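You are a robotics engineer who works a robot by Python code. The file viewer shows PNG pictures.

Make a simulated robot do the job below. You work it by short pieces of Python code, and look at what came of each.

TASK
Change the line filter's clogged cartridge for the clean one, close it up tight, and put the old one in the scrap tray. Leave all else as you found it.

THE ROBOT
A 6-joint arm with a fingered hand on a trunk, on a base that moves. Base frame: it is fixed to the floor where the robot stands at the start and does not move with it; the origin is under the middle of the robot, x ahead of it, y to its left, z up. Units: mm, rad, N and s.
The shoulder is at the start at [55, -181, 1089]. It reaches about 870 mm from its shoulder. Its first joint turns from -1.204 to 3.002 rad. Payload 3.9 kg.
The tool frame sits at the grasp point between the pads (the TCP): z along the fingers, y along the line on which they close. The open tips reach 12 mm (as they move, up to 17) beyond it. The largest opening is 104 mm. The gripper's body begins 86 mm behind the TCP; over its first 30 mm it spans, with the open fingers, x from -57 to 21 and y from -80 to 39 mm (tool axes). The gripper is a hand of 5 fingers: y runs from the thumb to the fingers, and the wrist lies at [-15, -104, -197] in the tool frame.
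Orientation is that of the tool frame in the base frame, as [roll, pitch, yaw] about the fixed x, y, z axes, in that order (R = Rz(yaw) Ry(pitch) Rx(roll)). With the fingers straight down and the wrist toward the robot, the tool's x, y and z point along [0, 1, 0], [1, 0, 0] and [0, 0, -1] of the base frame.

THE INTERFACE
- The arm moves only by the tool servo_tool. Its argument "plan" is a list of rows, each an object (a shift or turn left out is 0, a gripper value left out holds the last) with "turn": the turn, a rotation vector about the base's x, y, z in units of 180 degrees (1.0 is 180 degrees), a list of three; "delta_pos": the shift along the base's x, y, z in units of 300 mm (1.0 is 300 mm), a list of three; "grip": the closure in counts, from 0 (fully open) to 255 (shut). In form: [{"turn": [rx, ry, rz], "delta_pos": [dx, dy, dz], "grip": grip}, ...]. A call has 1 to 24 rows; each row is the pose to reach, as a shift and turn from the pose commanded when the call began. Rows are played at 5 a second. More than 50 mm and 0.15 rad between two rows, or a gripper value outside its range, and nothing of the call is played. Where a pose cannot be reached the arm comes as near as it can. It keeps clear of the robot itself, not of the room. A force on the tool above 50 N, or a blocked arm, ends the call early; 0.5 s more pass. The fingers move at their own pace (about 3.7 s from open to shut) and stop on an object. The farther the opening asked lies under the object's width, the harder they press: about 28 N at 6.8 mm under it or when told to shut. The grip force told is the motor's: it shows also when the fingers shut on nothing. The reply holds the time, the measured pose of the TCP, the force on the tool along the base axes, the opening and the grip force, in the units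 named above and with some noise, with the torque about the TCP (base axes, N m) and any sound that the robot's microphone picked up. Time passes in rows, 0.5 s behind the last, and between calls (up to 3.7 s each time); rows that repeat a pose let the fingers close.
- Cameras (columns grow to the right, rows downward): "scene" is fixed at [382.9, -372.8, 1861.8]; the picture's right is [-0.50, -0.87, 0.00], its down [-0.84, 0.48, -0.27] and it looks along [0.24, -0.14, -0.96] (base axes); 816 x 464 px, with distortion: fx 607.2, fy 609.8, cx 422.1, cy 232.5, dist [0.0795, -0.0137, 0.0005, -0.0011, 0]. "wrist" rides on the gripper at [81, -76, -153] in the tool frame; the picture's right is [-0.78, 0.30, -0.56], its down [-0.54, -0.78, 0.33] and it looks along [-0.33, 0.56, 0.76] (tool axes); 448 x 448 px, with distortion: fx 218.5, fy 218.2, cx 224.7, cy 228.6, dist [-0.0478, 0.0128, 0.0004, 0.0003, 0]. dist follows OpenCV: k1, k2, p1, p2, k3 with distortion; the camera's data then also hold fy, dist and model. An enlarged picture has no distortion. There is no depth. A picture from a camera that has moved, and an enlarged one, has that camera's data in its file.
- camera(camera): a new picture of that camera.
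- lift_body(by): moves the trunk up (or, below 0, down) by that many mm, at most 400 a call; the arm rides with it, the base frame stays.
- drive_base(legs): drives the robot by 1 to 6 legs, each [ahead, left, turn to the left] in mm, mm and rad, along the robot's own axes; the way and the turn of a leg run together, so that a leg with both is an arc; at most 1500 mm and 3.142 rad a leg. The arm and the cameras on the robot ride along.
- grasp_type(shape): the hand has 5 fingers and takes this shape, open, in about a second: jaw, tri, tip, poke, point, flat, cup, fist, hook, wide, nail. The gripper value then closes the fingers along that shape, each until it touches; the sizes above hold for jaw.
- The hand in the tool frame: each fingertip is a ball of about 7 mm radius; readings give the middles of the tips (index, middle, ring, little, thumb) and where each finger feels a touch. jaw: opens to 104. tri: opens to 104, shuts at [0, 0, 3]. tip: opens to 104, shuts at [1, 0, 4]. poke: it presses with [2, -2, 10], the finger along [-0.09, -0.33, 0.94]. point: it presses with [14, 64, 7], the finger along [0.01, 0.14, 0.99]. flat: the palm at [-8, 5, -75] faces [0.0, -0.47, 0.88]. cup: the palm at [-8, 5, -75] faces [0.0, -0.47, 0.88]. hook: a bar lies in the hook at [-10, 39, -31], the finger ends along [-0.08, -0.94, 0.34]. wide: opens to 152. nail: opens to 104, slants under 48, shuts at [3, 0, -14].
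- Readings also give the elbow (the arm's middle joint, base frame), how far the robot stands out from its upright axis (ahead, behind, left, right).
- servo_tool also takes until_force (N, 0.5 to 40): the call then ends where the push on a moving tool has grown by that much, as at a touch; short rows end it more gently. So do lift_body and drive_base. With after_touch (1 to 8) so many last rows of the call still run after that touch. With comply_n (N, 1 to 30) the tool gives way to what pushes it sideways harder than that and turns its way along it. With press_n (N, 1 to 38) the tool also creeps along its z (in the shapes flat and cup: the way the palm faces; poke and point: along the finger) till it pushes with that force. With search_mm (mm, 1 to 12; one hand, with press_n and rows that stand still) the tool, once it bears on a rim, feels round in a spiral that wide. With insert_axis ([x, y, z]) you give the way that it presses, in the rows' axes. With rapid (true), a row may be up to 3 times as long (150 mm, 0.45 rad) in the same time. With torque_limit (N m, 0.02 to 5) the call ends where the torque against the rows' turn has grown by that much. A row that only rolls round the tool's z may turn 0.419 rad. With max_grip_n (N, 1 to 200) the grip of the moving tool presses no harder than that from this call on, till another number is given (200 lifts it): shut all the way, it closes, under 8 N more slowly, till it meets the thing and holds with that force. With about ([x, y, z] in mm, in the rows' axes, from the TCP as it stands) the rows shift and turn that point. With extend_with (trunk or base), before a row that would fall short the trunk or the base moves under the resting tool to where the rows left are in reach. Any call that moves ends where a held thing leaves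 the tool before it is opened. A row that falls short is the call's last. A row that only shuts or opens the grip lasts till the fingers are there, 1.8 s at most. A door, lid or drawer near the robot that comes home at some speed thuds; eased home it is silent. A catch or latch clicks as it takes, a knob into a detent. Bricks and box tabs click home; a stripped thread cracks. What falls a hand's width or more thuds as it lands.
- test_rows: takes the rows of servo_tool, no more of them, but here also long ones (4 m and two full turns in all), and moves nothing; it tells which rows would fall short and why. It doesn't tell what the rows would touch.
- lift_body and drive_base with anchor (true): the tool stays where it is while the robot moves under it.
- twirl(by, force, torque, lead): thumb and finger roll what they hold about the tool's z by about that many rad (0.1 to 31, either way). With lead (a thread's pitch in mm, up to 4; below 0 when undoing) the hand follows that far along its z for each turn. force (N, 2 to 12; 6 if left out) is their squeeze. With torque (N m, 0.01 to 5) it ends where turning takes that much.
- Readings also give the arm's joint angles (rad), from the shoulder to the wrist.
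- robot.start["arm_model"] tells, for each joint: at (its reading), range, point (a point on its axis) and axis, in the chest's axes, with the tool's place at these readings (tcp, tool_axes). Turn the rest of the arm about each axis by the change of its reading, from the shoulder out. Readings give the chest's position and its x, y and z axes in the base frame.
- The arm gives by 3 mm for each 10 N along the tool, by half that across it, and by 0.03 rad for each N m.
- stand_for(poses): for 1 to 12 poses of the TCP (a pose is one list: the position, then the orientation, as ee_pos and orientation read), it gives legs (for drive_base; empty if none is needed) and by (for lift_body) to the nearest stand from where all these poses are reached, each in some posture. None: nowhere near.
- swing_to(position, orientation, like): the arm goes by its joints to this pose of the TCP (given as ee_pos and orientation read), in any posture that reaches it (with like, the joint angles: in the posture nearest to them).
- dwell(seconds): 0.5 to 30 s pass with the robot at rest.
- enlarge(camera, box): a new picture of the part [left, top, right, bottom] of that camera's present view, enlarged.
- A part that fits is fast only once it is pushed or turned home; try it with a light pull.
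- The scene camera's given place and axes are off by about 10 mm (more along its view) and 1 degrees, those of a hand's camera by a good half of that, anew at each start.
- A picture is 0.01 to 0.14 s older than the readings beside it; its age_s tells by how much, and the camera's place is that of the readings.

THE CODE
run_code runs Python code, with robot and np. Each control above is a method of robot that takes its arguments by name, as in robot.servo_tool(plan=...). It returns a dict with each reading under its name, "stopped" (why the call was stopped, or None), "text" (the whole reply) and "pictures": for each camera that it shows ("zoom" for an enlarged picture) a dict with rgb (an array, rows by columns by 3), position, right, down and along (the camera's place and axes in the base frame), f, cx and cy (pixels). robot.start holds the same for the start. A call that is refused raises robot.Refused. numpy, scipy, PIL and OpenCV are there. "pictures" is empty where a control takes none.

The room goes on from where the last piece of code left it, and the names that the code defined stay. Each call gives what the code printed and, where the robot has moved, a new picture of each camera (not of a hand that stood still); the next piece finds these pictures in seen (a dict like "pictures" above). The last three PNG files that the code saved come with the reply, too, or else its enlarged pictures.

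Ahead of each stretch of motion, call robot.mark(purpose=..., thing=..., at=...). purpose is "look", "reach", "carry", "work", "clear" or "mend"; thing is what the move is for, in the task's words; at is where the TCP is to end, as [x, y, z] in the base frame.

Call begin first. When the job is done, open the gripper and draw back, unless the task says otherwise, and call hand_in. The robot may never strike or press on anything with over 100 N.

Request:
begin()

```text
The code runs in /workdir/runs/start0.
time: 0.0
ee_pos: [313.3, -582.0, 1209.0]
orientation: [-3.141, -0.003, 1.571]
ft_force: [-0.1, 0.0, 0.1]
torque: [0.02, 0.02, -0.02]
width: 104.0
grasp_force: 0.0
shape: jaw
fingertips: [[5.9, 58.2, 2.6], [-11.8, 59.1, 3.8], [-27.9, 59.3, -0.1], [-43.0, 56.9, -18.9], [-0.1, -59.4, 1.5]]
joint angles: [0.913, 1.934, 0.0, 1.534, 1.927, -1.679, -0.037]
elbow: [-3.8, -492.0, 1198.0]
trunk travel left (down, up): [-201.0, 256.0]
robot x, y, heading: [0.2, 1.2, -0.003]
stands out: [390.0, 284.0, 284.0, 644.0]
chest position: [15.7, -5.1, 1093.9]
chest axes: [[0.9853, 0.0008, -0.171], [0.0, 1.0, 0.0044], [0.171, -0.0043, 0.9853]]
at 0 s; pictures: scene, wrist
```

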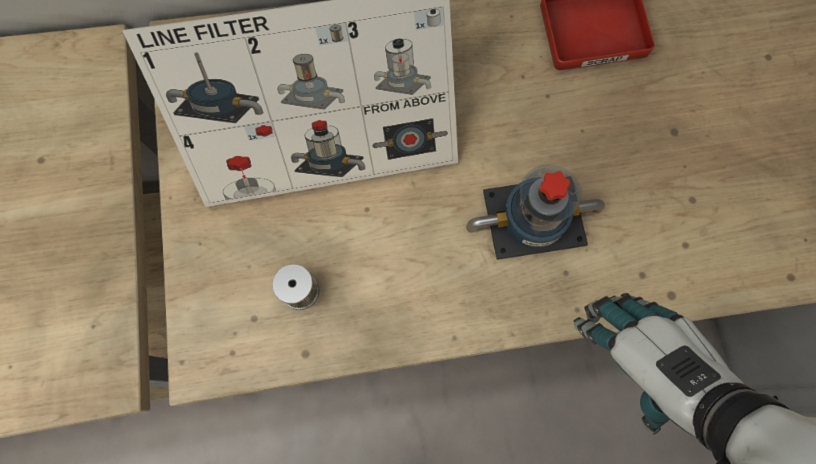

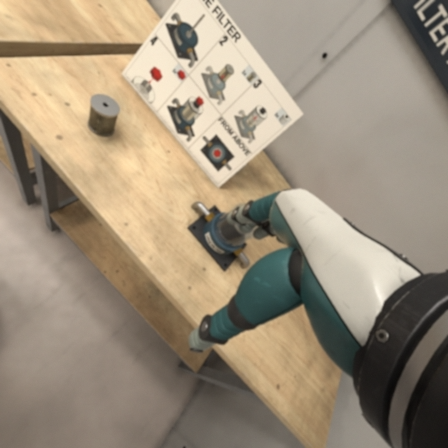

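```python
from PIL import Image
import cv2
print(robot.start.keys())
print(robot.start['arm_model'])
for k,v in robot.start['pictures'].items():
    print(k,{a:b for a,b in v.items() if a!='rgb'})
def zoom(cam,box,name):
    r=robot.enlarge(camera=cam,box=box)
    p=r['pictures']['zoom']
    Image.fromarray(p['rgb']).save(name)
    print(name,p['rgb'].shape,{a:b for a,b in p.items() if a!='rgb'})
    return p
z1=zoom('scene',[120,0,470,210],'z1.png')
z2=zoom('scene',[460,150,620,270],'z2.png')
z3=zoom('scene',[250,250,350,325],'z3.png')
```

```text
dict_keys(['stopped', 'text', 'time', 'ee_pos', 'orientation', 'ft_force', 'torque', 'width', 'grasp_force', 'shape', 'fingertips', 'joint angles', 'elbow', 'trunk travel left (down, up)', 'robot x, y, heading', 'stands out', 'chest position', 'chest axes', 'pictures', 'arm_model'])
{'at': [0.91281, 1.93365, 0.0, 1.53449, 1.92737, -1.67918, -0.03665], 'range': [[-1.15192, 2.96706], [-0.40143, 2.56563], [0.0, 0.0], [0.03491, 2.51327], [-2.86234, 2.86234], [-2.00713, 2.00713], [-3.00197, 3.00197]], 'point': [[39.2, -106.8, 1.5], [39.2, -176.5, 1.8], [11.2, -269.2, 23.7], [-35.8, -485.4, 98.5], [13.4, -516.3, 181.7], [135.5, -584.4, 345.2], [175.6, -584.7, 307.6]], 'axis': [[-0.0008, -1.0, 0.0043], [-0.6111, -0.003, -0.7916], [0.0, 0.0, 0.0], [-0.7398, 0.3579, 0.5698], [0.6005, -0.0309, 0.7991], [-0.0263, -0.9995, -0.0189], [0.7296, -0.0062, -0.6838]], 'slides': [False, False, False, False, False, False, False], 'tcp': [272.2, -570.9, 168.7], 'tool_axes': [[0.0012, 1.0, -0.0078], [0.9852, 0.0001, 0.1711], [0.1711, -0.0079, -0.9852]]}
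scene {'position': array([ 382.9, -372.8, 1861.8]), 'right': array([-0.4967, -0.868 ,  0.    ]), 'down': array([-0.8353,  0.478 , -0.2717]), 'along': array([ 0.2359, -0.135 , -0.9624]), 'f': 607.2, 'cx': 422.1, 'cy': 232.5, 'fy': 609.8, 'dist': array([ 0.0795, -0.0137,  0.0005, -0.0011,  0.    ]), 'model': 'radial', 'age_s': 0.037}
wrist {'position': array([ 236.4, -500.1, 1360.5]), 'right': array([ 0.2967, -0.7766,  0.5558]), 'down': array([-0.7779, -0.5341, -0.331 ]), 'along': array([ 0.5539, -0.3342, -0.7626]), 'f': 218.5, 'cx': 224.7, 'cy': 228.6, 'fy': 218.2, 'dist': array([-0.0478,  0.0128,  0.0004,  0.0003,  0.    ]), 'model': 'radial', 'age_s': 0.037}
z1.png (459, 816, 3) {'position': array([ 382.9, -372.8, 1861.8]), 'right': array([-0.4967, -0.868 ,  0.    ]), 'down': array([-0.8353,  0.478 , -0.2717]), 'along': array([ 0.2359, -0.135 , -0.9624]), 'f': 1346.3, 'cx': 683.2, 'cy': 507.7, 'age_s': 0.037}
z2.png (459, 816, 3) {'position': array([ 382.9, -372.8, 1861.8]), 'right': array([-0.4967, -0.868 ,  0.    ]), 'down': array([-0.8353,  0.478 , -0.2717]), 'along': array([ 0.2359, -0.135 , -0.9624]), 'f': 2334.4, 'cx': -42.5, 'cy': 315.3, 'age_s': 0.037}
z3.png (459, 816, 3) {'position': array([ 382.9, -372.8, 1861.8]), 'right': array([-0.4967, -0.868 ,  0.    ]), 'down': array([-0.8353,  0.478 , -0.2717]), 'along': array([ 0.2359, -0.135 , -0.9624]), 'f': 3743.0, 'cx': 1155.9, 'cy': -106.9, 'age_s': 0.037}
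at 0 s; pictures: z1.png, z2.png, z3.png
```

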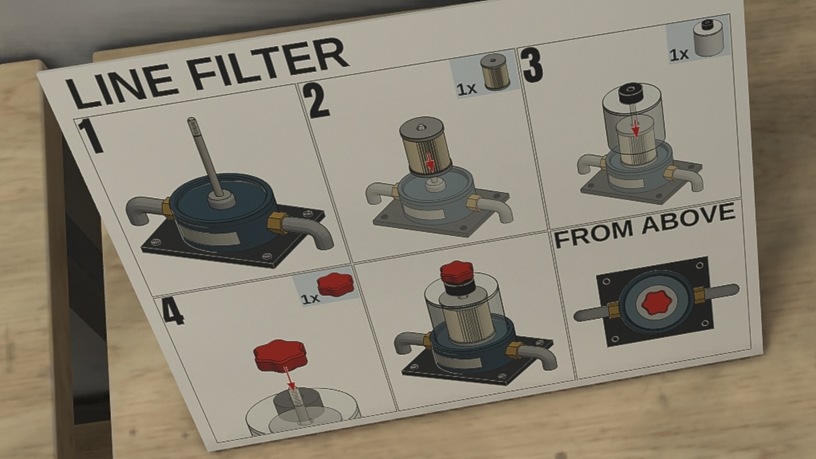

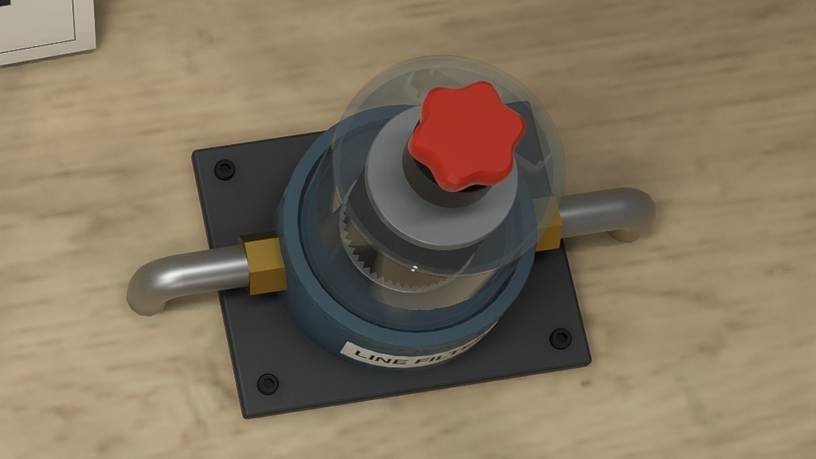

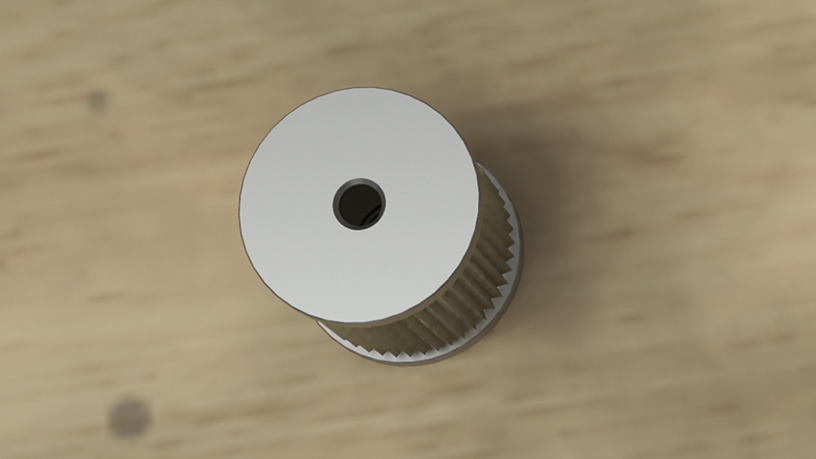

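```python
w1=zoom('wrist',[170,175,280,285],'w1.png')
w2=zoom('wrist',[65,80,140,155],'w2.png')
z4=zoom('scene',[520,0,680,90],'z4.png')
```

```text
w1.png (448, 448, 3) {'position': array([ 236.4, -500.1, 1360.5]), 'right': array([ 0.2967, -0.7766,  0.5558]), 'down': array([-0.7779, -0.5341, -0.331 ]), 'along': array([ 0.5539, -0.3342, -0.7626]), 'f': 883.2, 'cx': 222.9, 'cy': 218.4, 'age_s': 0.037}
w2.png (448, 448, 3) {'position': array([ 236.4, -500.1, 1360.5]), 'right': array([ 0.2967, -0.7766,  0.5558]), 'down': array([-0.7779, -0.5341, -0.331 ]), 'along': array([ 0.5539, -0.3342, -0.7626]), 'f': 1219.8, 'cx': 926.6, 'cy': 864.2, 'age_s': 0.037}
z4.png (459, 816, 3) {'position': array([ 382.9, -372.8, 1861.8]), 'right': array([-0.4967, -0.868 ,  0.    ]), 'down': array([-0.8353,  0.478 , -0.2717]), 'along': array([ 0.2359, -0.135 , -0.9624]), 'f': 3129.2, 'cx': -495.9, 'cy': 1178.6, 'age_s': 0.037}
at 0 s; pictures: w1.png, w2.png, z4.png
```

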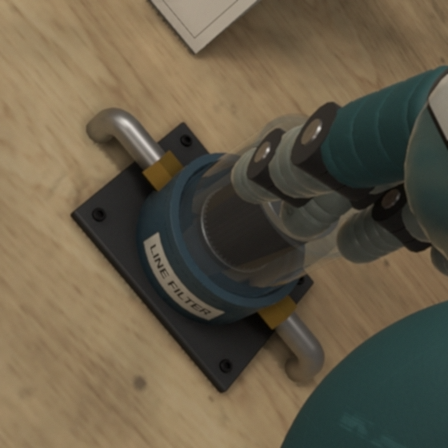

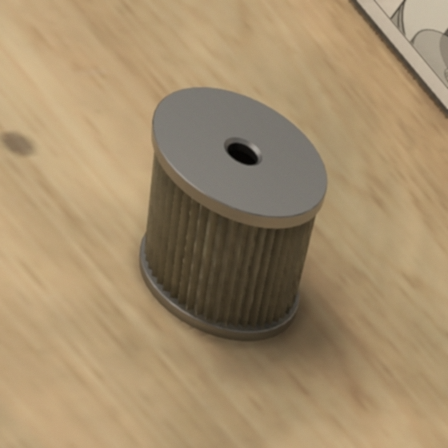

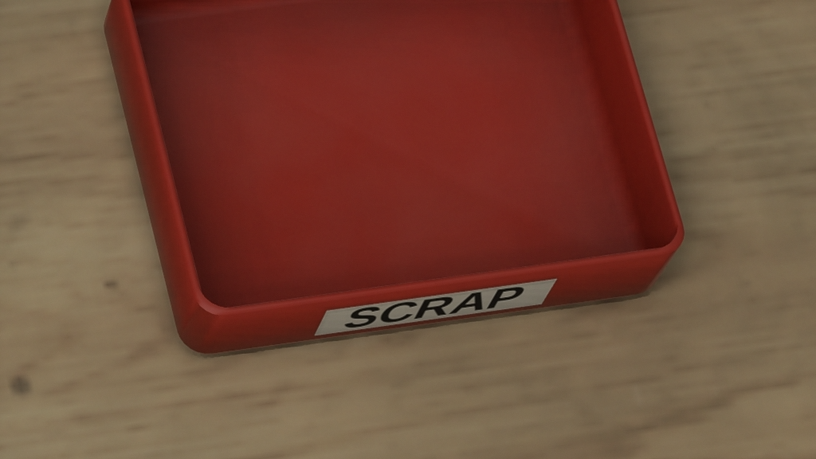

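```python
c1=zoom('scene',[140,40,280,125],'c1.png')
c2=zoom('scene',[265,5,455,115],'c2.png')
c3=zoom('scene',[200,110,380,205],'c3.png')
```

```text
c1.png (459, 816, 3) {'position': array([ 382.9, -372.8, 1861.8]), 'right': array([-0.4967, -0.868 ,  0.    ]), 'down': array([-0.8353,  0.478 , -0.2717]), 'along': array([ 0.2359, -0.135 , -0.9624]), 'f': 3303.9, 'cx': 1542.4, 'cy': 1030.8, 'age_s': 0.037}
c2.png (459, 816, 3) {'position': array([ 382.9, -372.8, 1861.8]), 'right': array([-0.4967, -0.868 ,  0.    ]), 'down': array([-0.8353,  0.478 , -0.2717]), 'along': array([ 0.2359, -0.135 , -0.9624]), 'f': 2575.4, 'cx': 668.6, 'cy': 951.0, 'age_s': 0.037}
c3.png (459, 816, 3) {'position': array([ 382.9, -372.8, 1861.8]), 'right': array([-0.4967, -0.868 ,  0.    ]), 'down': array([-0.8353,  0.478 , -0.2717]), 'along': array([ 0.2359, -0.135 , -0.9624]), 'f': 2789.1, 'cx': 1008.3, 'cy': 570.9, 'age_s': 0.037}
at 0 s; pictures: c1.png, c2.png, c3.png
```

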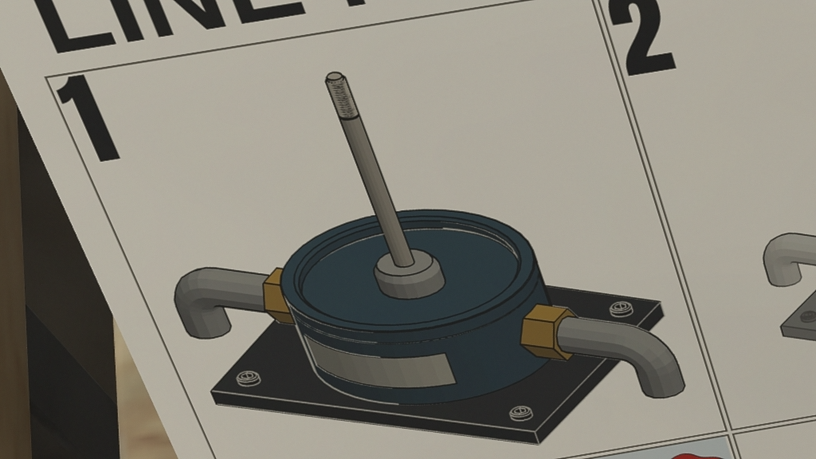

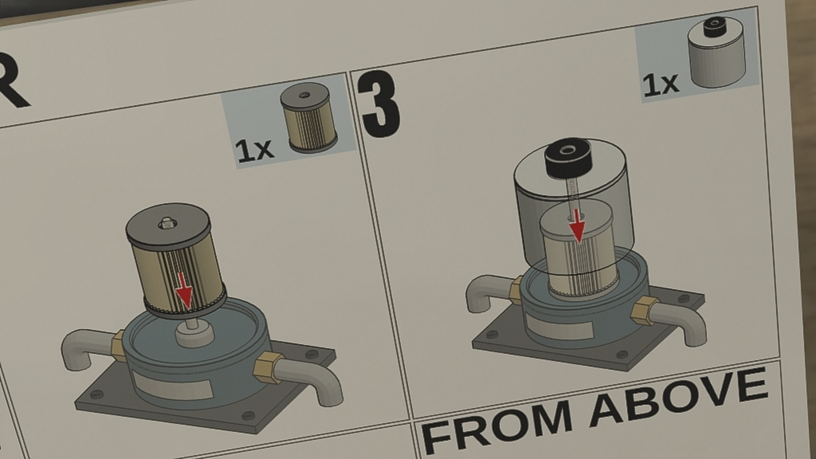

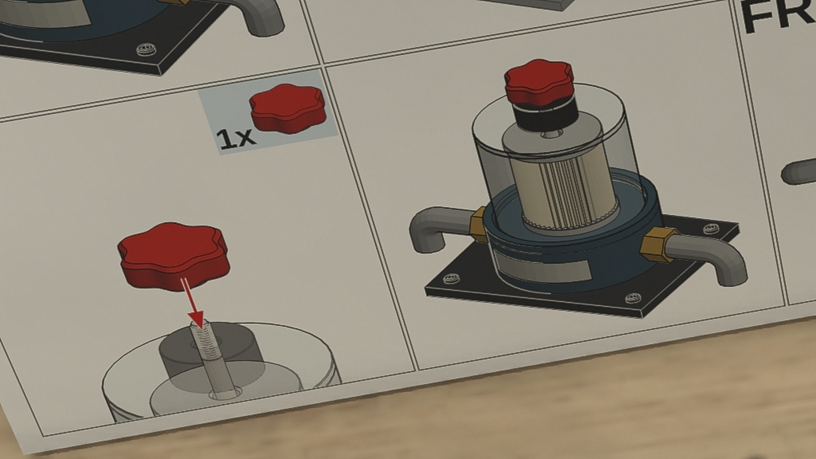

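```python
from scipy.spatial.transform import Rotation as Rot
from scipy.optimize import least_squares
np.set_printoptions(precision=3,suppress=True)
def ray(p,u,v):
    if 'dist' in p and p.get('dist') is not None:
        K=np.array([[p['f'],0,p['cx']],[0,p.get('fy',p['f']),p['cy']],[0,0,1]])
        x,y=cv2.undistortPoints(np.array([[[u,v]]],float),K,np.array(p['dist']))[0,0]
    else:
        x=(u-p['cx'])/p['f'];y=(v-p['cy'])/p['f']
    d=np.array(p['right'])*x+np.array(p['down'])*y+np.array(p['along'])
    return np.array(p['position'],float),d/np.linalg.norm(d)
def proj(p,P):
    P=np.atleast_2d(P)-np.array(p['position'])
    c=np.stack([P@p['right'],P@p['down'],P@p['along']],1)
    if 'dist' in p and p.get('dist') is not None:
        K=np.array([[p['f'],0,p['cx']],[0,p.get('fy',p['f']),p['cy']],[0,0,1]])
        return cv2.projectPoints(c,np.zeros(3),np.zeros(3),K,np.array(p['dist']))[0][:,0]
    return np.stack([c[:,0]/c[:,2]*p['f']+p['cx'],c[:,1]/c[:,2]*p['f']+p['cy']],1)
def tri(*rays):
    A=np.zeros((3,3));b=np.zeros(3)
    for o,d in rays:
        M=np.eye(3)-np.outer(d,d);A+=M;b+=M@o
    X=np.linalg.solve(A,b)
    return X,[round(float(np.linalg.norm(np.cross(X-o,d))),2) for o,d in rays]
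def onz(p,u,v,z):
    o,d=ray(p,u,v);return o+d*(z-o[2])/d[2]
for a,b in [((224,169),(186,140)),((267,384),(98,214)),((560,339),(225,366))]:
    print(tri(ray(z2,*a),ray(w1,*b)))
print(tri(ray(z3,359,204),ray(w2,243,151)))
w3=zoom('wrist',[0,0,448,448],'w3.png')
Image.fromarray(robot.start['pictures']['wrist']['rgb']).resize((1120,1120),Image.LANCZOS).save('w3.png')
z5=zoom('scene',[600,0,816,330],'z5.png')
```

```text
(array([ 622.919, -654.061,  880.756]), [7.02, 7.02])
(array([ 529.719, -618.789,  881.906]), [7.46, 7.46])
(array([ 480.169, -735.255,  894.188]), [7.35, 7.35])
(array([ 643.037, -293.7  ,  931.977]), [6.22, 6.22])
w3.png (448, 448, 3) {'position': array([ 236.4, -500.1, 1360.5]), 'right': array([ 0.297, -0.777,  0.556]), 'down': array([-0.778, -0.534, -0.331]), 'along': array([ 0.554, -0.334, -0.763]), 'f': 208.9, 'cx': 224.9, 'cy': 228.8, 'age_s': 0.037}
z5.png (459, 816, 3) {'position': array([ 382.9, -372.8, 1861.8]), 'right': array([-0.497, -0.868,  0.   ]), 'down': array([-0.835,  0.478, -0.272]), 'along': array([ 0.236, -0.135, -0.962]), 'f': 859.7, 'cx': 237.4, 'cy': 322.6, 'age_s': 0.037}
at 0 s; pictures: w3.png, z5.png
```

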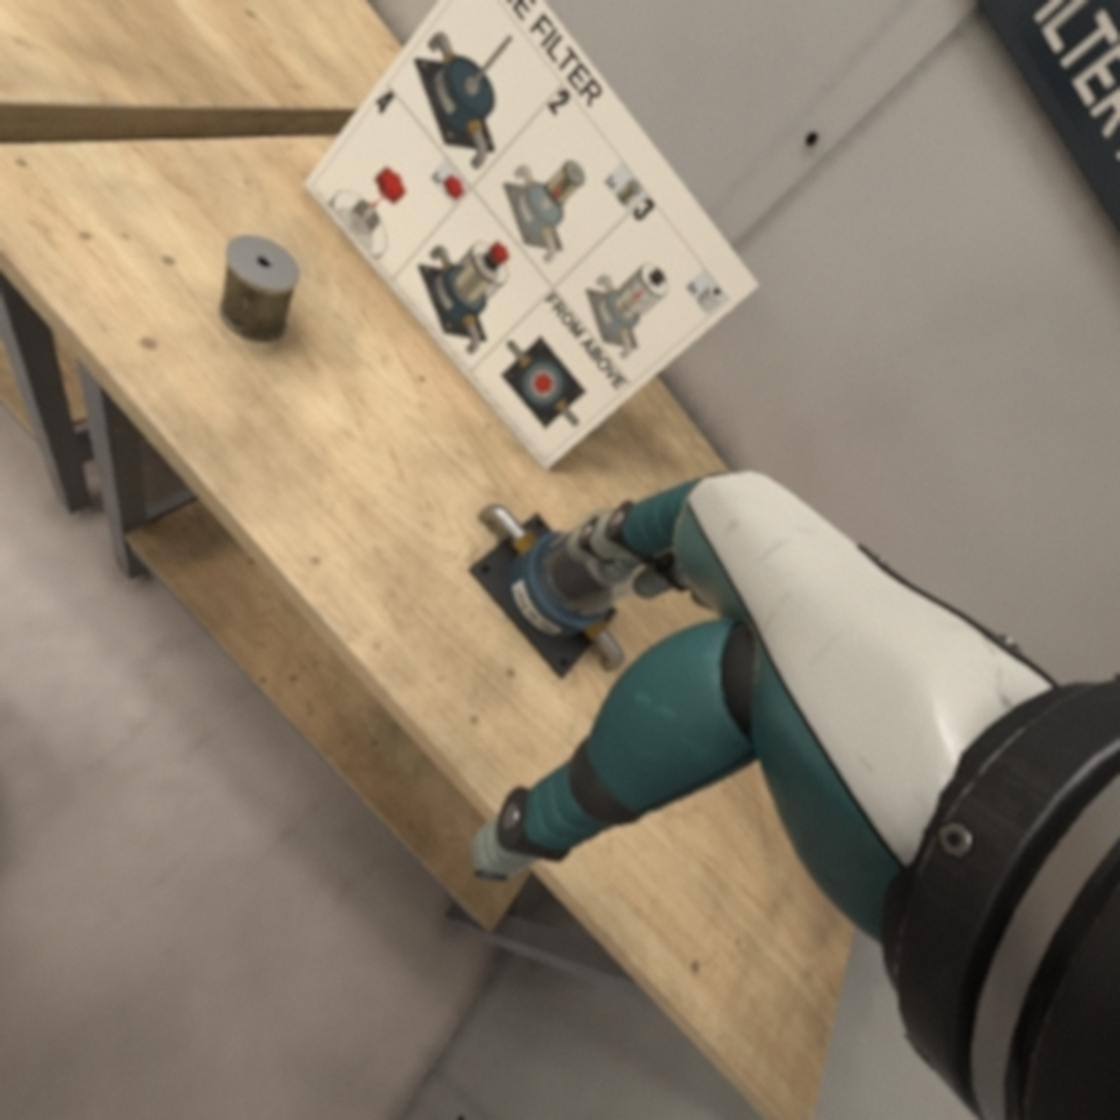

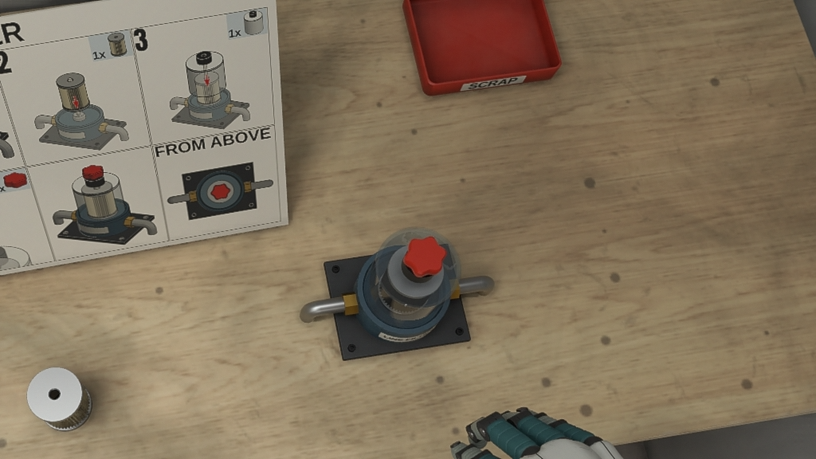

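```python
def pose(r):
    return np.array(r['ee_pos'],float),Rot.from_euler('xyz',r['orientation']).as_matrix()
def grab(cam,box):
    return robot.enlarge(camera=cam,box=box)['pictures']['zoom']
r=robot.camera(camera='wrist'); print(r['text']); print(r.keys())
p0,R0=pose(robot.start)
tips=np.array(robot.start['fingertips'])@R0.T+p0
def draw(p,pts,name,rad=None,col=(255,0,0)):
    im=p['rgb'].copy()
    for P,q in zip(np.atleast_2d(pts),proj(p,pts)):
        rr=3 if rad is None else int(rad*p['f']/((P-p['position'])@p['along']))
        cv2.circle(im,(int(round(q[0])),int(round(q[1]))),rr,col,1,cv2.LINE_AA)
    Image.fromarray(im).save(name)
h1=grab('scene',[560,280,760,450]);draw(h1,tips,'h1.png',7)
h2=grab('wrist',[170,300,245,375]);draw(h2,tips,'h2.png',7)
h3=grab('wrist',[215,180,290,255]);draw(h3,tips,'h3.png',7)
```

```text
taken
dict_keys(['stopped', 'text', 'taken', 'pictures'])
at 0 s; pictures: h1.png, h2.png, h3.png
```

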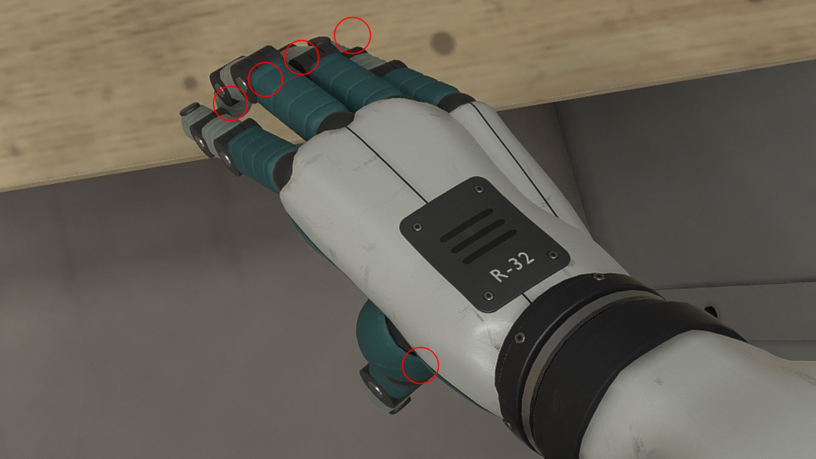

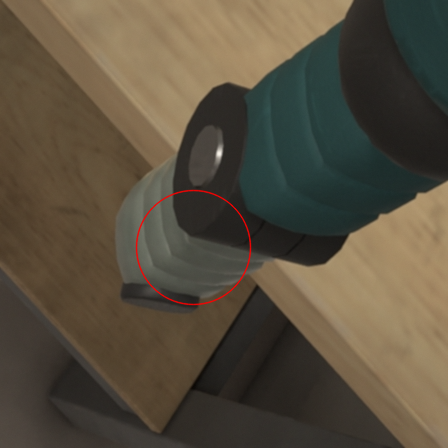

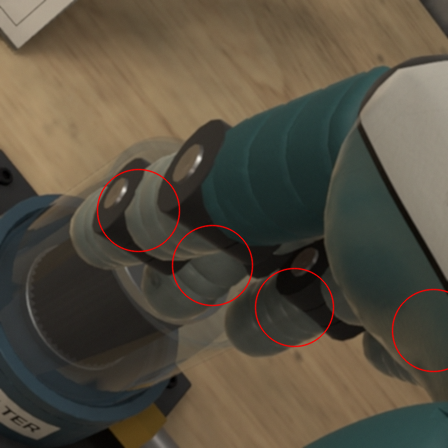

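```python
import time
def mosaic(cam,nx,ny,f,box=None):
    W,H=(816,464) if cam=='scene' else (448,448)
    if box is None: box=[0,0,W,H]
    l,t,rr,b=box
    tiles=[]
    for j in range(ny):
        for i in range(nx):
            bx=[l+(rr-l)*i/nx-2,t+(b-t)*j/ny-2,l+(rr-l)*(i+1)/nx+2,t+(b-t)*(j+1)/ny+2]
            bx=[int(max(0,bx[0])),int(max(0,bx[1])),int(min(W,bx[2])),int(min(H,bx[3]))]
            tiles.append(grab(cam,bx))
    x0=min((0-p['cx'])/p['f'] for p in tiles);x1=max((p['rgb'].shape[1]-p['cx'])/p['f'] for p in tiles)
    y0=min((0-p['cy'])/p['f'] for p in tiles);y1=max((p['rgb'].shape[0]-p['cy'])/p['f'] for p in tiles)
    cx,cy=-x0*f,-y0*f;w,h=int((x1-x0)*f),int((y1-y0)*f)
    acc=np.zeros((h,w,3),np.float32);wt=np.zeros((h,w),np.float32)
    for p in tiles:
        s=f/p['f'];M=np.array([[s,0,cx-s*p['cx']],[0,s,cy-s*p['cy']]])
        hh,ww=p['rgb'].shape[:2]
        m=np.outer(np.minimum(np.minimum(np.arange(hh),np.arange(hh)[::-1]),15),np.minimum(np.minimum(np.arange(ww),np.arange(ww)[::-1]),15)).astype(np.float32)
        mm=cv2.warpAffine(m,M,(w,h));acc+=cv2.warpAffine(p['rgb'].astype(np.float32),M,(w,h),borderMode=cv2.BORDER_REPLICATE)*mm[...,None];wt+=mm
    out={k:np.mean([p[k] for p in tiles],0) for k in ['position','right','down','along']}
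    out['spread']=np.std([p['position'] for p in tiles],0)
    out.update(rgb=(acc/np.maximum(wt,1e-6)[...,None]).astype(np.uint8),f=f,cx=cx,cy=cy)
    return out
t=time.time()
S0=mosaic('scene',3,3,1800);print(time.time()-t)
W0=mosaic('wrist',4,4,800);print(time.time()-t,W0['spread'])
def ortho(p,z,x0=300,x1=1050,y0=-1150,y1=-50,res=0.5):
    xs=np.arange(x1,x0,-res);ys=np.arange(y1,y0,-res)
    X,Y=np.meshgrid(xs,ys,indexing='ij')
    P=np.stack([X.ravel(),Y.ravel(),np.full(X.size,z)],1)
    q=proj(p,P).astype(np.float32)
    q[((P-p['position'])@p['along'])<10]=-100
    return cv2.remap(p['rgb'],q[:,0].reshape(X.shape),q[:,1].reshape(X.shape),cv2.INTER_LINEAR)
Image.fromarray(ortho(S0,875,res=1)).save('o1.png');Image.fromarray(ortho(W0,875,res=1)).save('o2.png')
```

```text
7.797573089599609
16.756017923355103 [0. 0. 0.]
at 0 s; pictures: o1.png, o2.png
```

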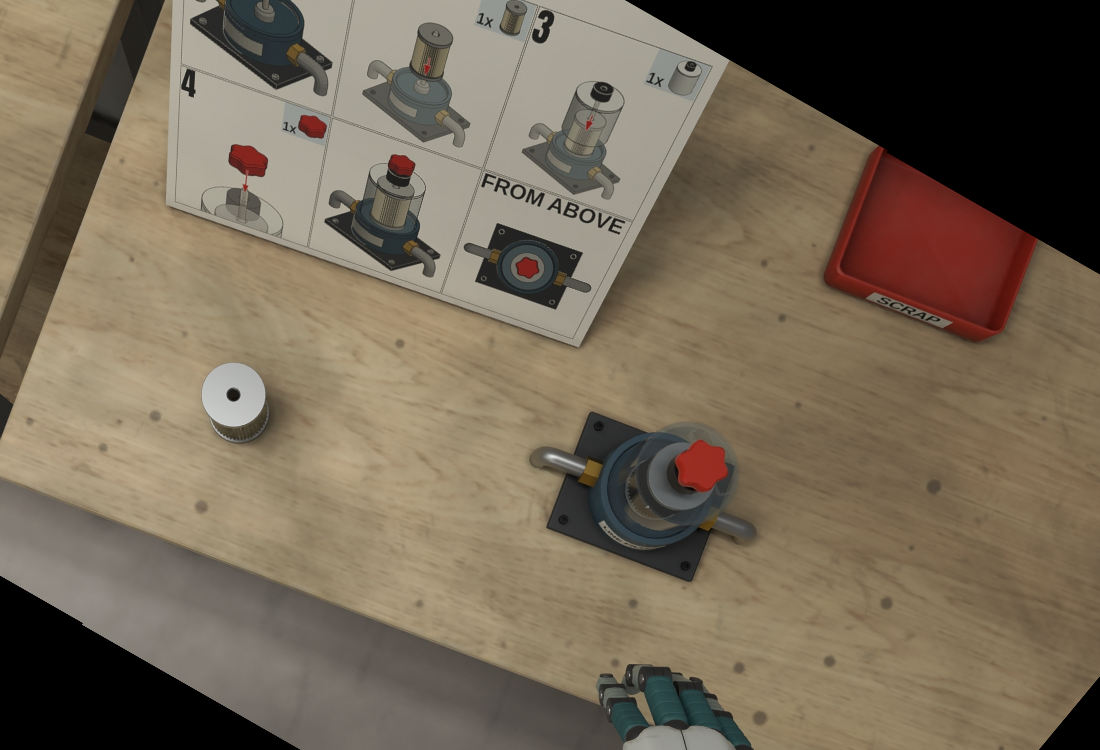

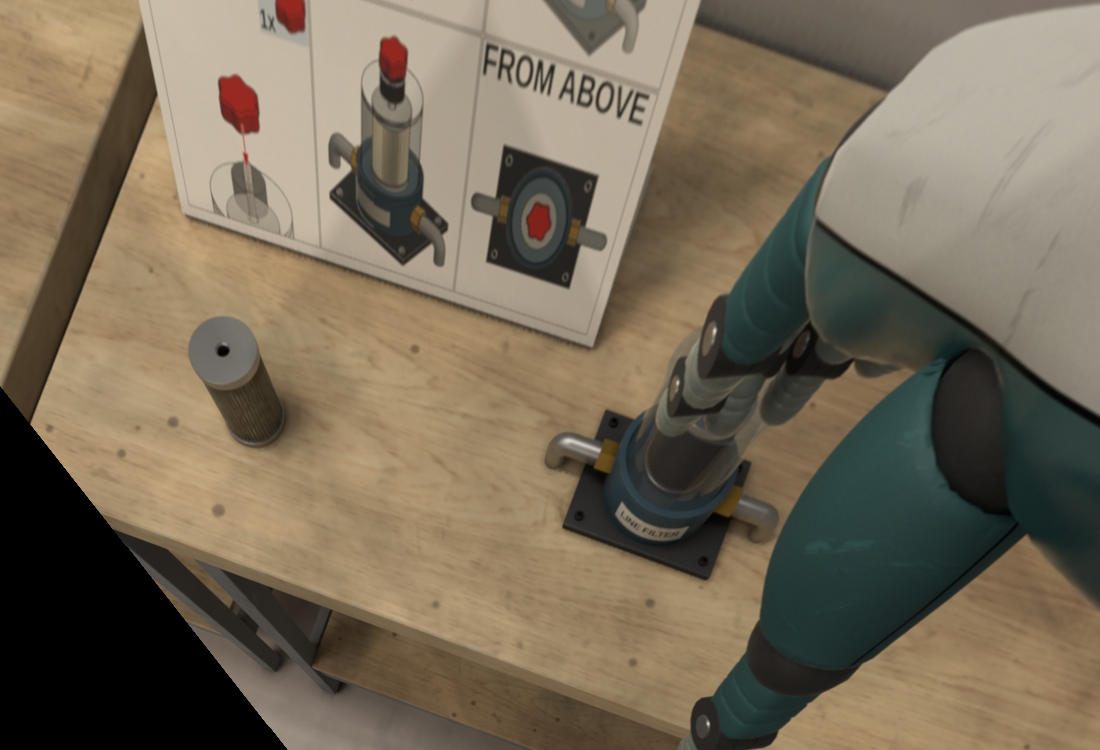

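```python
def ori(h): return [np.pi,0,np.pi/2+h]   # h: heading of tool y
for hs in [(-0.4,-0.4,-0.4),(-0.4,-0.6,0.2),(0,0,0)]:
    P=[[550,-705,1010]+ori(hs[0]),[550,-705,1150]+ori(hs[0]),[550,-705,960]+ori(hs[0]),[810,-990,930]+ori(hs[1]),[810,-990,1050]+ori(hs[1]),[637,-303,920]+ori(hs[2])]
    print(robot.stand_for(poses=P)['text'])
am=robot.start['arm_model']
def fk(q,chest=None):
    Rr=np.eye(3);t=np.zeros(3);pts=[]
    for i in range(7):
        a=np.array(am['axis'][i]);pt=np.array(am['point'][i])
        pts.append(Rr@pt+t)
        if np.linalg.norm(a)<.5: continue
        Ri=Rot.from_rotvec(a/np.linalg.norm(a)*(q[i]-am['at'][i])).as_matrix()
        t=t+Rr@(pt-Ri@pt);Rr=Rr@Ri
    p=Rr@np.array(am['tcp'])+t;T=Rr@np.array(am['tool_axes']).T
    cp,C=chest
    return C@p+cp,C@T,np.array(pts)@C.T+cp
ch0=(np.array(robot.start['chest position']),np.array(robot.start['chest axes']).T)
print(fk(robot.start['joint angles'],ch0))
def chest_at(x,y,h,dz=0):
    Z=Rot.from_euler('z',h).as_matrix()
    return Z@ch0[0]+[x,y,dz],Z@ch0[1]
def Rh(h): return Rot.from_euler('xyz',ori(h)).as_matrix()
def ik(p,Rm,chest,q0=None):
    q0=np.array(am['at'] if q0 is None else q0);idx=[0,1,3,4,5,6]
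    lo=np.array(am['range'])[idx,0];hi=np.array(am['range'])[idx,1]
    def f(x):
        q=np.zeros(7);q[idx]=x;pp,T,_=fk(q,chest)
        return np.r_[pp-p,200*Rot.from_matrix(T@Rm.T).as_rotvec()]
    s=least_squares(f,np.clip(q0[idx],lo+1e-3,hi-1e-3),bounds=(lo,hi));q=np.zeros(7);q[idx]=s.x
    return q,round(float(np.linalg.norm(s.fun)),1),fk(q,chest)[2][3].round()
for b in [(0,0,0),(60,-250,-0.37),(90,-300,-0.37),(50,-350,-0.37)]:
    ch=chest_at(*b);print(b, 'edge dist',555-(b[0]*.934-b[1]*.358))
    for p,h in [([550,-705,1010],-0.6),([550,-705,1010],0),([550,-705,1010],0.6),([550,-705,1150],0),([810,-990,930],-0.5),([637,-303,920],0.4)]:
        print('  ',p,h,*ik(np.array(p),Rh(h),ch))
```

```text
legs: None
by: None
legs: [[75.0, -600.0, 0.0], [0.0, 0.0, 0.524]]
by: 200.0
legs: None
by: None
(array([ 312.615, -576.742, 1211.268]), array([[ 0.   ,  1.   ,  0.001],
       [ 1.   , -0.   , -0.004],
       [-0.004,  0.001, -1.   ]]), array([[  54.58 , -111.875, 1088.205],
       [  54.632, -181.576, 1088.194],
       [  30.761, -274.381, 1114.171],
       [  -2.824, -490.911, 1195.007],
       [  59.836, -522.169, 1268.456],
       [ 207.993, -590.967, 1408.441],
       [ 241.097, -591.11 , 1364.553]]))
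(0, 0, 0) edge dist 555.0
   [550, -705, 1010] -0.6 [ 1.682  0.783  0.     0.507  0.146 -1.395 -0.146] 0.0 [ 291. -415. 1104.]
   [550, -705, 1010] 0 [ 1.862  0.84   0.     0.288  0.377 -1.413 -0.804] 22.5 [ 270. -428. 1144.]
   [550, -705, 1010] 0.6 [ 1.847  0.871  0.     0.325  0.552 -1.614 -1.316] 62.1 [ 263. -435. 1140.]
   [550, -705, 1150] 0 [-0.487  2.372  0.     0.498  2.862 -1.086 -0.674] 52.8 [ 224. -412. 1258.]
   [810, -990, 930] -0.5 [ 1.505  0.773  0.     0.242  0.273 -0.38  -0.253] 299.4 [ 292. -413. 1062.]
   [637, -303, 920] 0.4 [ 1.064  0.32   0.     1.544  0.562 -1.826 -0.272] 0.0 [ 318. -286.  914.]
(60, -250, -0.37) edge dist 409.46
   [550, -705, 1010] -0.6 [-0.262  2.566  0.     2.017  0.755 -0.252  2.047] 55.9 [ 114. -659. 1327.]
   [550, -705, 1010] 0 [ 1.212  0.182  0.     1.632  0.444 -2.007 -0.167] 10.1 [ 299. -602.  949.]
   [550, -705, 1010] 0.6 [ 1.276  0.316  0.     1.459  0.929 -2.007 -0.552] 20.8 [ 283. -641.  973.]
   [550, -705, 1150] 0 [-0.177  2.566  0.     1.479  0.049  0.655  2.353] 46.1 [  94. -651. 1339.]
   [810, -990, 930] -0.5 [ 1.619  0.19   0.     0.19  -0.005 -0.571 -0.005] 154.1 [ 327. -615. 1078.]
   [637, -303, 920] 0.4 [ 1.18  -0.401  0.     1.248  0.478 -1.833 -0.312] 113.6 [ 347. -417.  951.]
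(90, -300, -0.37) edge dist 363.54
   [550, -705, 1010] -0.6 [-0.165  2.566  0.     2.193  0.738 -0.33   2.103] 55.1 [ 122. -700. 1340.]
   [550, -705, 1010] 0 [ 1.048  0.219  0.     1.938  0.591 -2.007 -0.01 ] 36.3 [ 299. -653.  905.]
   [550, -705, 1010] 0.6 [ 1.114  0.37   0.     1.795  1.107 -2.007 -0.328] 31.2 [ 281. -697.  931.]
   [550, -705, 1150] 0 [-0.048  2.566  0.     1.663 -0.046  0.598  2.473] 43.6 [  93. -689. 1353.]
   [810, -990, 930] -0.5 [ 1.64   0.164  0.     0.188 -0.013 -0.682  0.011] 110.4 [ 361. -658. 1085.]
   [637, -303, 920] 0.4 [ 1.111 -0.401  0.     1.346  0.607 -1.886 -0.265] 152.7 [ 368. -464.  932.]
(50, -350, -0.37) edge dist 383.0
   [550, -705, 1010] -0.6 [-0.219  2.566  0.     2.121  0.305 -0.204  2.535] 89.4 [  94. -755. 1333.]
   [550, -705, 1010] 0 [ 1.137 -0.155  0.     1.768  0.055 -2.007 -0.217] 30.3 [ 320. -595.  927.]
   [550, -705, 1010] 0.6 [ 1.159  0.152  0.     1.712  0.883 -2.007 -0.381] 37.9 [ 287. -690.  933.]
   [550, -705, 1150] 0 [ 1.528 -0.133  0.     1.454  0.081 -2.007 -0.162] 64.6 [ 356. -616. 1048.]
   [810, -990, 930] -0.5 [ 1.639  0.085  0.     0.174 -0.085 -0.657  0.115] 115.4 [ 334. -685. 1084.]
   [637, -303, 920] 0.4 [ 1.778 -0.401  0.     0.035  0.838 -1.335 -0.57 ] 165.7 [ 365. -528. 1129.]
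at 0 s; pictures: scene, wrist
```

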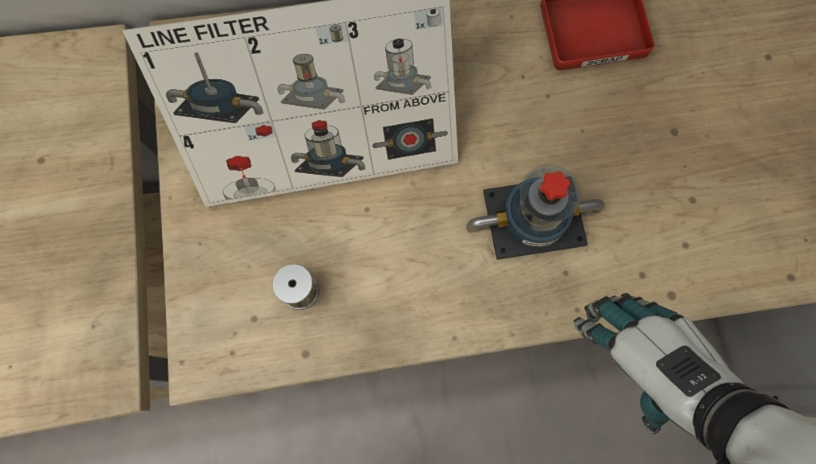

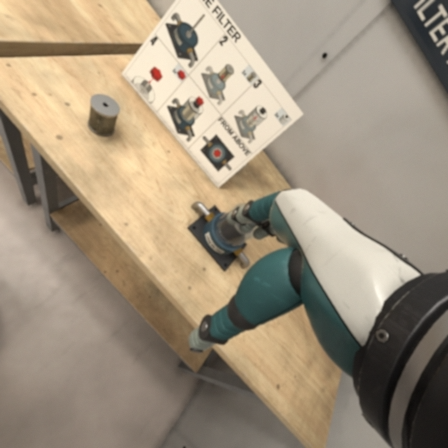

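```python
AX=np.array(am['axis']);PT=np.array(am['point']);AT=np.array(am['at']);RG=np.array(am['range'])
def rv(a,t):
    K=np.array([[0,-a[2],a[1]],[a[2],0,-a[0]],[-a[1],a[0],0]]);return np.eye(3)+np.sin(t)*K+(1-np.cos(t))*K@K
IDX=[0,1,3,4,5,6]
def fkj(q,chest):
    Rr=chest[1].copy();t=chest[0].copy();ps=[];as_=[]
    for i in IDX:
        ps.append(Rr@PT[i]+t);as_.append(Rr@AX[i]);Ri=rv(AX[i],q[i]-AT[i]);t=t+Rr@(PT[i]-Ri@PT[i]);Rr=Rr@Ri
    p=Rr@np.array(am['tcp'])+t;T=Rr@np.array(am['tool_axes']).T
    ps=np.array(ps);as_=np.array(as_)
    return p,T,np.vstack([np.cross(as_,p-ps).T,200*as_.T]),ps
def ik2(p,Rm,chest,q0,it=40):
    q=np.array(q0,float)
    for _ in range(it):
        pp,T,J,ps=fkj(q,chest);E=Rm@T.T
        e=np.r_[p-pp,100*np.array([E[2,1]-E[1,2],E[0,2]-E[2,0],E[1,0]-E[0,1]])]
        if np.linalg.norm(e)<.2:break
        d=J.T@np.linalg.solve(J@J.T+100*np.eye(6),e);d*=min(1,.3/np.abs(d).max())
        q[IDX]=np.clip(q[IDX]+d,RG[IDX,0],RG[IDX,1])
    m=np.minimum(q-RG[:,0],RG[:,1]-q)[IDX].min()
    return q,np.linalg.norm(e),m,np.linalg.svd(J)[1][-1],ps[2]
def chest_at(x,y,h,dz=0,tilt=0.05):
    Z=Rot.from_euler('z',h).as_matrix()
    return Z@np.array([0,-5,1094.])+[x,y,dz],Z@Rot.from_euler('y',tilt).as_matrix()
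qn=np.array([0.9,0.9,0,1.3,0.8,-1.6,0])
res=[]
for ed in (350,400):
  for y in (-200,-300,-400,-500,-600):
    x=(555-ed+y*.358)/.934
    for h in (-0.3,0,0.3,0.6):
        ch=chest_at(x,y,h,220)
        ok=[]
        for hh in np.arange(-1.2,1.3,0.3):
            a=[ik2(np.array([550,-705,z]),Rh(hh),ch,qn) for z in (960,1150)]
            if all(s[1]<1 and s[2]>.1 and s[3]>25 for s in a): ok.append(round(hh,1))
        sp=[round(hh,1) for hh in (0,.3,.6,.9) if all(ik2(np.array([637,-303,z]),Rh(hh),ch,qn)[1]<1 for z in (915,1000))]
        tr=min(ik2(np.array([795,-965,930]),Rh(hh),ch,qn)[1] for hh in (-.6,-.3))
        print(ed,round(x),y,h,'filter',(min(ok),max(ok)) if ok else None,'spare',sp,'tray',round(tr))
```

```text
350 143 -200 -0.3 filter (np.float64(-0.3), np.float64(0.6)) spare [] tray 156
350 143 -200 0 filter (np.float64(1.2), np.float64(1.2)) spare [0.6, 0.9] tray 142
350 143 -200 0.3 filter None spare [0, 0.3, 0.6, 0.9] tray 163
350 143 -200 0.6 filter None spare [] tray 95
350 104 -300 -0.3 filter None spare [] tray 124
350 104 -300 0 filter (np.float64(1.2), np.float64(1.2)) spare [] tray 97
350 104 -300 0.3 filter None spare [0.3, 0.6, 0.9] tray 89
350 104 -300 0.6 filter None spare [0, 0.3, 0.6, 0.9] tray 71
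350 66 -400 -0.3 filter None spare [] tray 104
350 66 -400 0 filter (np.float64(0.3), np.float64(0.9)) spare [] tray 71
350 66 -400 0.3 filter None spare [0.6, 0.9] tray 45
350 66 -400 0.6 filter None spare [0, 0.3, 0.6, 0.9] tray 33
350 28 -500 -0.3 filter None spare [] tray 103
350 28 -500 0 filter None spare [] tray 61
350 28 -500 0.3 filter None spare [0.9] tray 29
350 28 -500 0.6 filter None spare [0, 0.3, 0.6, 0.9] tray 0
350 -10 -600 -0.3 filter None spare [] tray 107
350 -10 -600 0 filter None spare [] tray 62
350 -10 -600 0.3 filter None spare [] tray 28
350 -10 -600 0.6 filter None spare [0, 0.3, 0.6, 0.9] tray 0
400 89 -200 -0.3 filter (np.float64(-0.9), np.float64(0.3)) spare [] tray 191
400 89 -200 0 filter (np.float64(-0.9), np.float64(0.9)) spare [0.3, 0.6, 0.9] tray 178
400 89 -200 0.3 filter None spare [0, 0.3, 0.6, 0.9] tray 201
400 89 -200 0.6 filter None spare [0] tray 134
400 51 -300 -0.3 filter (np.float64(-1.2), np.float64(-0.6)) spare [] tray 163
400 51 -300 0 filter (np.float64(-0.3), np.float64(0.9)) spare [0.9] tray 137
400 51 -300 0.3 filter None spare [0, 0.3, 0.6, 0.9] tray 136
400 51 -300 0.6 filter None spare [0, 0.3, 0.6, 0.9] tray 87
400 13 -400 -0.3 filter (np.float64(-0.3), np.float64(-0.3)) spare [] tray 149
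400 13 -400 0 filter (np.float64(0.6), np.float64(0.6)) spare [] tray 113
400 13 -400 0.3 filter None spare [0.3, 0.6, 0.9] tray 96
400 13 -400 0.6 filter None spare [0, 0.3, 0.6, 0.9] tray 79
400 -26 -500 -0.3 filter None spare [] tray 136
400 -26 -500 0 filter (np.float64(-0.6), np.float64(-0.6)) spare [] tray 95
400 -26 -500 0.3 filter (np.float64(0.3), np.float64(1.2)) spare [0.6, 0.9] tray 70
400 -26 -500 0.6 filter None spare [0, 0.3, 0.6, 0.9] tray 63
400 -64 -600 -0.3 filter None spare [] tray 154
400 -64 -600 0 filter (np.float64(0.3), np.float64(0.3)) spare [] tray 111
400 -64 -600 0.3 filter None spare [] tray 70
400 -64 -600 0.6 filter None spare [0.3, 0.6] tray 54
at 0 s; pictures: none, as the robot has not moved
```

```python
def Cm(p):
    M=np.stack([p['right'],p['down'],p['along']],1);u,s,vt=np.linalg.svd(M);return u@vt
cal=dict(s=np.zeros(6),w=np.zeros(6),z=875.,v={})
def corr(p,kind,c=None,vid=None):
    c=c or cal;d=c[kind]
    if vid is not None and vid in c['v']: d=d+c['v'][vid]
    M=Cm(p);q=dict(p);q['position']=p['position']+M@d[:3];M=M@Rot.from_rotvec(d[3:]).as_matrix()
    q['right'],q['down'],q['along']=M.T;return q
def hp(im):
    g=np.log(im.astype(np.float32).mean(2)+5);return cv2.GaussianBlur(g,(0,0),1.0)-cv2.GaussianBlur(g,(0,0),6)
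def woodmask(im):
    h=cv2.cvtColor(cv2.GaussianBlur(im,(0,0),1.5),cv2.COLOR_RGB2HSV).astype(int)
    return (h[...,0]>10)&(h[...,0]<26)&(h[...,1]>60)&(h[...,1]<150)&(h[...,2]>55)
def match(W,vid=None,sr=28,S=None,thr=0.6):
    S=S or S0
    s=corr(S,'s');w=corr(W,'w',vid=vid);z=cal['z']
    A=ortho(s,z,res=1);B=ortho(w,z,res=1);ma,mb=woodmask(A),woodmask(B);a,b=hp(A),hp(B);n=20;out=[]
    for i in range(n+sr+4,a.shape[0]-n-sr-4,20):
        for j in range(n+sr+4,a.shape[1]-n-sr-4,20):
            X,Y=1050-i,-50-j
            if X*.934-Y*.358<560 or X*.358+Y*.934>140: continue
            if ma[i-n-4:i+n+4,j-n-4:j+n+4].mean()<.97: continue
            c=cv2.matchTemplate(b[i-n-sr:i+n+sr+1,j-n-sr:j+n+sr+1],a[i-n:i+n+1,j-n:j+n+1],cv2.TM_CCOEFF_NORMED)
            k,l=np.unravel_index(c.argmax(),c.shape)
            if c[k,l]<thr or min(k,l)<1 or max(k,l)>2*sr-1: continue
            if mb[i+k-sr-n-4:i+k-sr+n+4,j+l-sr-n-4:j+l-sr+n+4].mean()<.97: continue
            g=np.array([c[k+1,l]-c[k-1,l],c[k,l+1]-c[k,l-1]])/2;xy=(c[k+1,l+1]+c[k-1,l-1]-c[k+1,l-1]-c[k-1,l+1])/4
            Hh=np.array([[c[k+1,l]+c[k-1,l]-2*c[k,l],xy],[xy,c[k,l+1]+c[k,l-1]-2*c[k,l]]]);d=-np.linalg.solve(Hh,g)
            if np.abs(d).max()>1.2: continue
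            out.append(np.r_[proj(s,[X,Y,z])[0],proj(w,[X-(k-sr+d[0]),Y-(l-sr+d[1]),z])[0],c[k,l]])
    return np.array(out)
def onzv(p,uv,z):
    d=np.c_[(uv[:,0]-p['cx'])/p['f'],(uv[:,1]-p['cy'])/p['f'],np.ones(len(uv))]@Cm(p).T
    return p['position']+d*((z-p['position'][2])/d[:,2])[:,None]
views={0:W0};matches={0:match(W0)};print(len(matches[0]))
extra=[]
def BA(verbose=True):
    ids=list(matches)
    def unpack(x): return dict(s=x[:6],w=x[6:12],z=x[12],v={k:x[13+6*n:19+6*n] for n,k in enumerate(ids)})
    def f(x):
        c=unpack(x);r=[c['s']/np.array([8,8,14,.015,.015,.015]),c['w']/np.array([4,4,7,.008,.008,.008])]
        s=corr(S0,'s',c)
        for k in ids:
            m=matches[k];e=(onzv(s,m[:,:2],c['z'])-onzv(corr(views[k],'w',c,k),m[:,2:4],c['z']))[:,:2].ravel()/.3
            r+= [c['v'][k]/np.array([.4,.4,.4,.0015,.0015,.0015]),e/(1+(e/2)**2)**.4]
        for g in extra: r.append(np.atleast_1d(g(c)))
        return np.concatenate(r)
    x0=np.r_[cal['s'],cal['w'],cal['z'],np.concatenate([cal['v'].get(k,np.zeros(6)) for k in ids])]
    s=least_squares(f,x0,x_scale='jac');cal.update(unpack(s.x))
    sd=np.sqrt(np.diag(np.linalg.inv(s.jac.T@s.jac)))
    if verbose:
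        print('scene',cal['s'],'\nwrist',cal['w'],'sd',sd[6:12],'\nz',cal['z'],sd[12])
        for k in ids:
            m=matches[k];e=onzv(corr(S0,'s'),m[:,:2],cal['z'])-onzv(corr(views[k],'w',vid=k),m[:,2:4],cal['z'])
            print(k,len(m),'med err',np.median(np.linalg.norm(e,axis=1)).round(2),cal['v'][k])
BA();matches[0]=match(W0,0,sr=5,thr=.5);BA()
for a,b in [((224,169),(186,140)),((267,384),(98,214)),((560,339),(225,366))]:
    print(tri(ray(corr(z2,'s'),*a),ray(corr(w1,'w',vid=0),*b)))
print(tri(ray(corr(z3,'s'),359,204),ray(corr(w2,'w',vid=0),243,151)))
zf=grab('scene',[480,165,600,245]);Image.fromarray(zf['rgb']).resize((1632,918),Image.LANCZOS).save('zf.png')
```

```text
389
scene [21.315 13.051 60.367 -0.008  0.009 -0.009] 
wrist [ 1.49  -7.136 -9.864  0.012  0.003  0.005] sd [3.679 3.816 6.138 0.004 0.003 0.005] 
z 961.0052044582816 12.895185001504165
0 389 med err 0.14 [ 0.015 -0.071 -0.032  0.     0.     0.   ]
scene [20.718  9.098 57.065 -0.013  0.007 -0.008] 
wrist [  0.71   -6.474 -10.361   0.012   0.001   0.006] sd [3.685 3.82  6.14  0.004 0.003 0.005] 
z 956.813593232281 12.962721730986491
0 289 med err 0.11 [ 0.007 -0.065 -0.034  0.     0.     0.   ]
(array([ 571.767, -628.174,  964.704]), [0.0, 0.0])
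(array([ 492.2  , -598.628,  964.843]), [0.08, 0.08])
(array([ 453.476, -703.149,  964.385]), [0.04, 0.04])
(array([ 581.909, -323.103, 1018.863]), [0.07, 0.07])
at 0 s; pictures: zf.png
```

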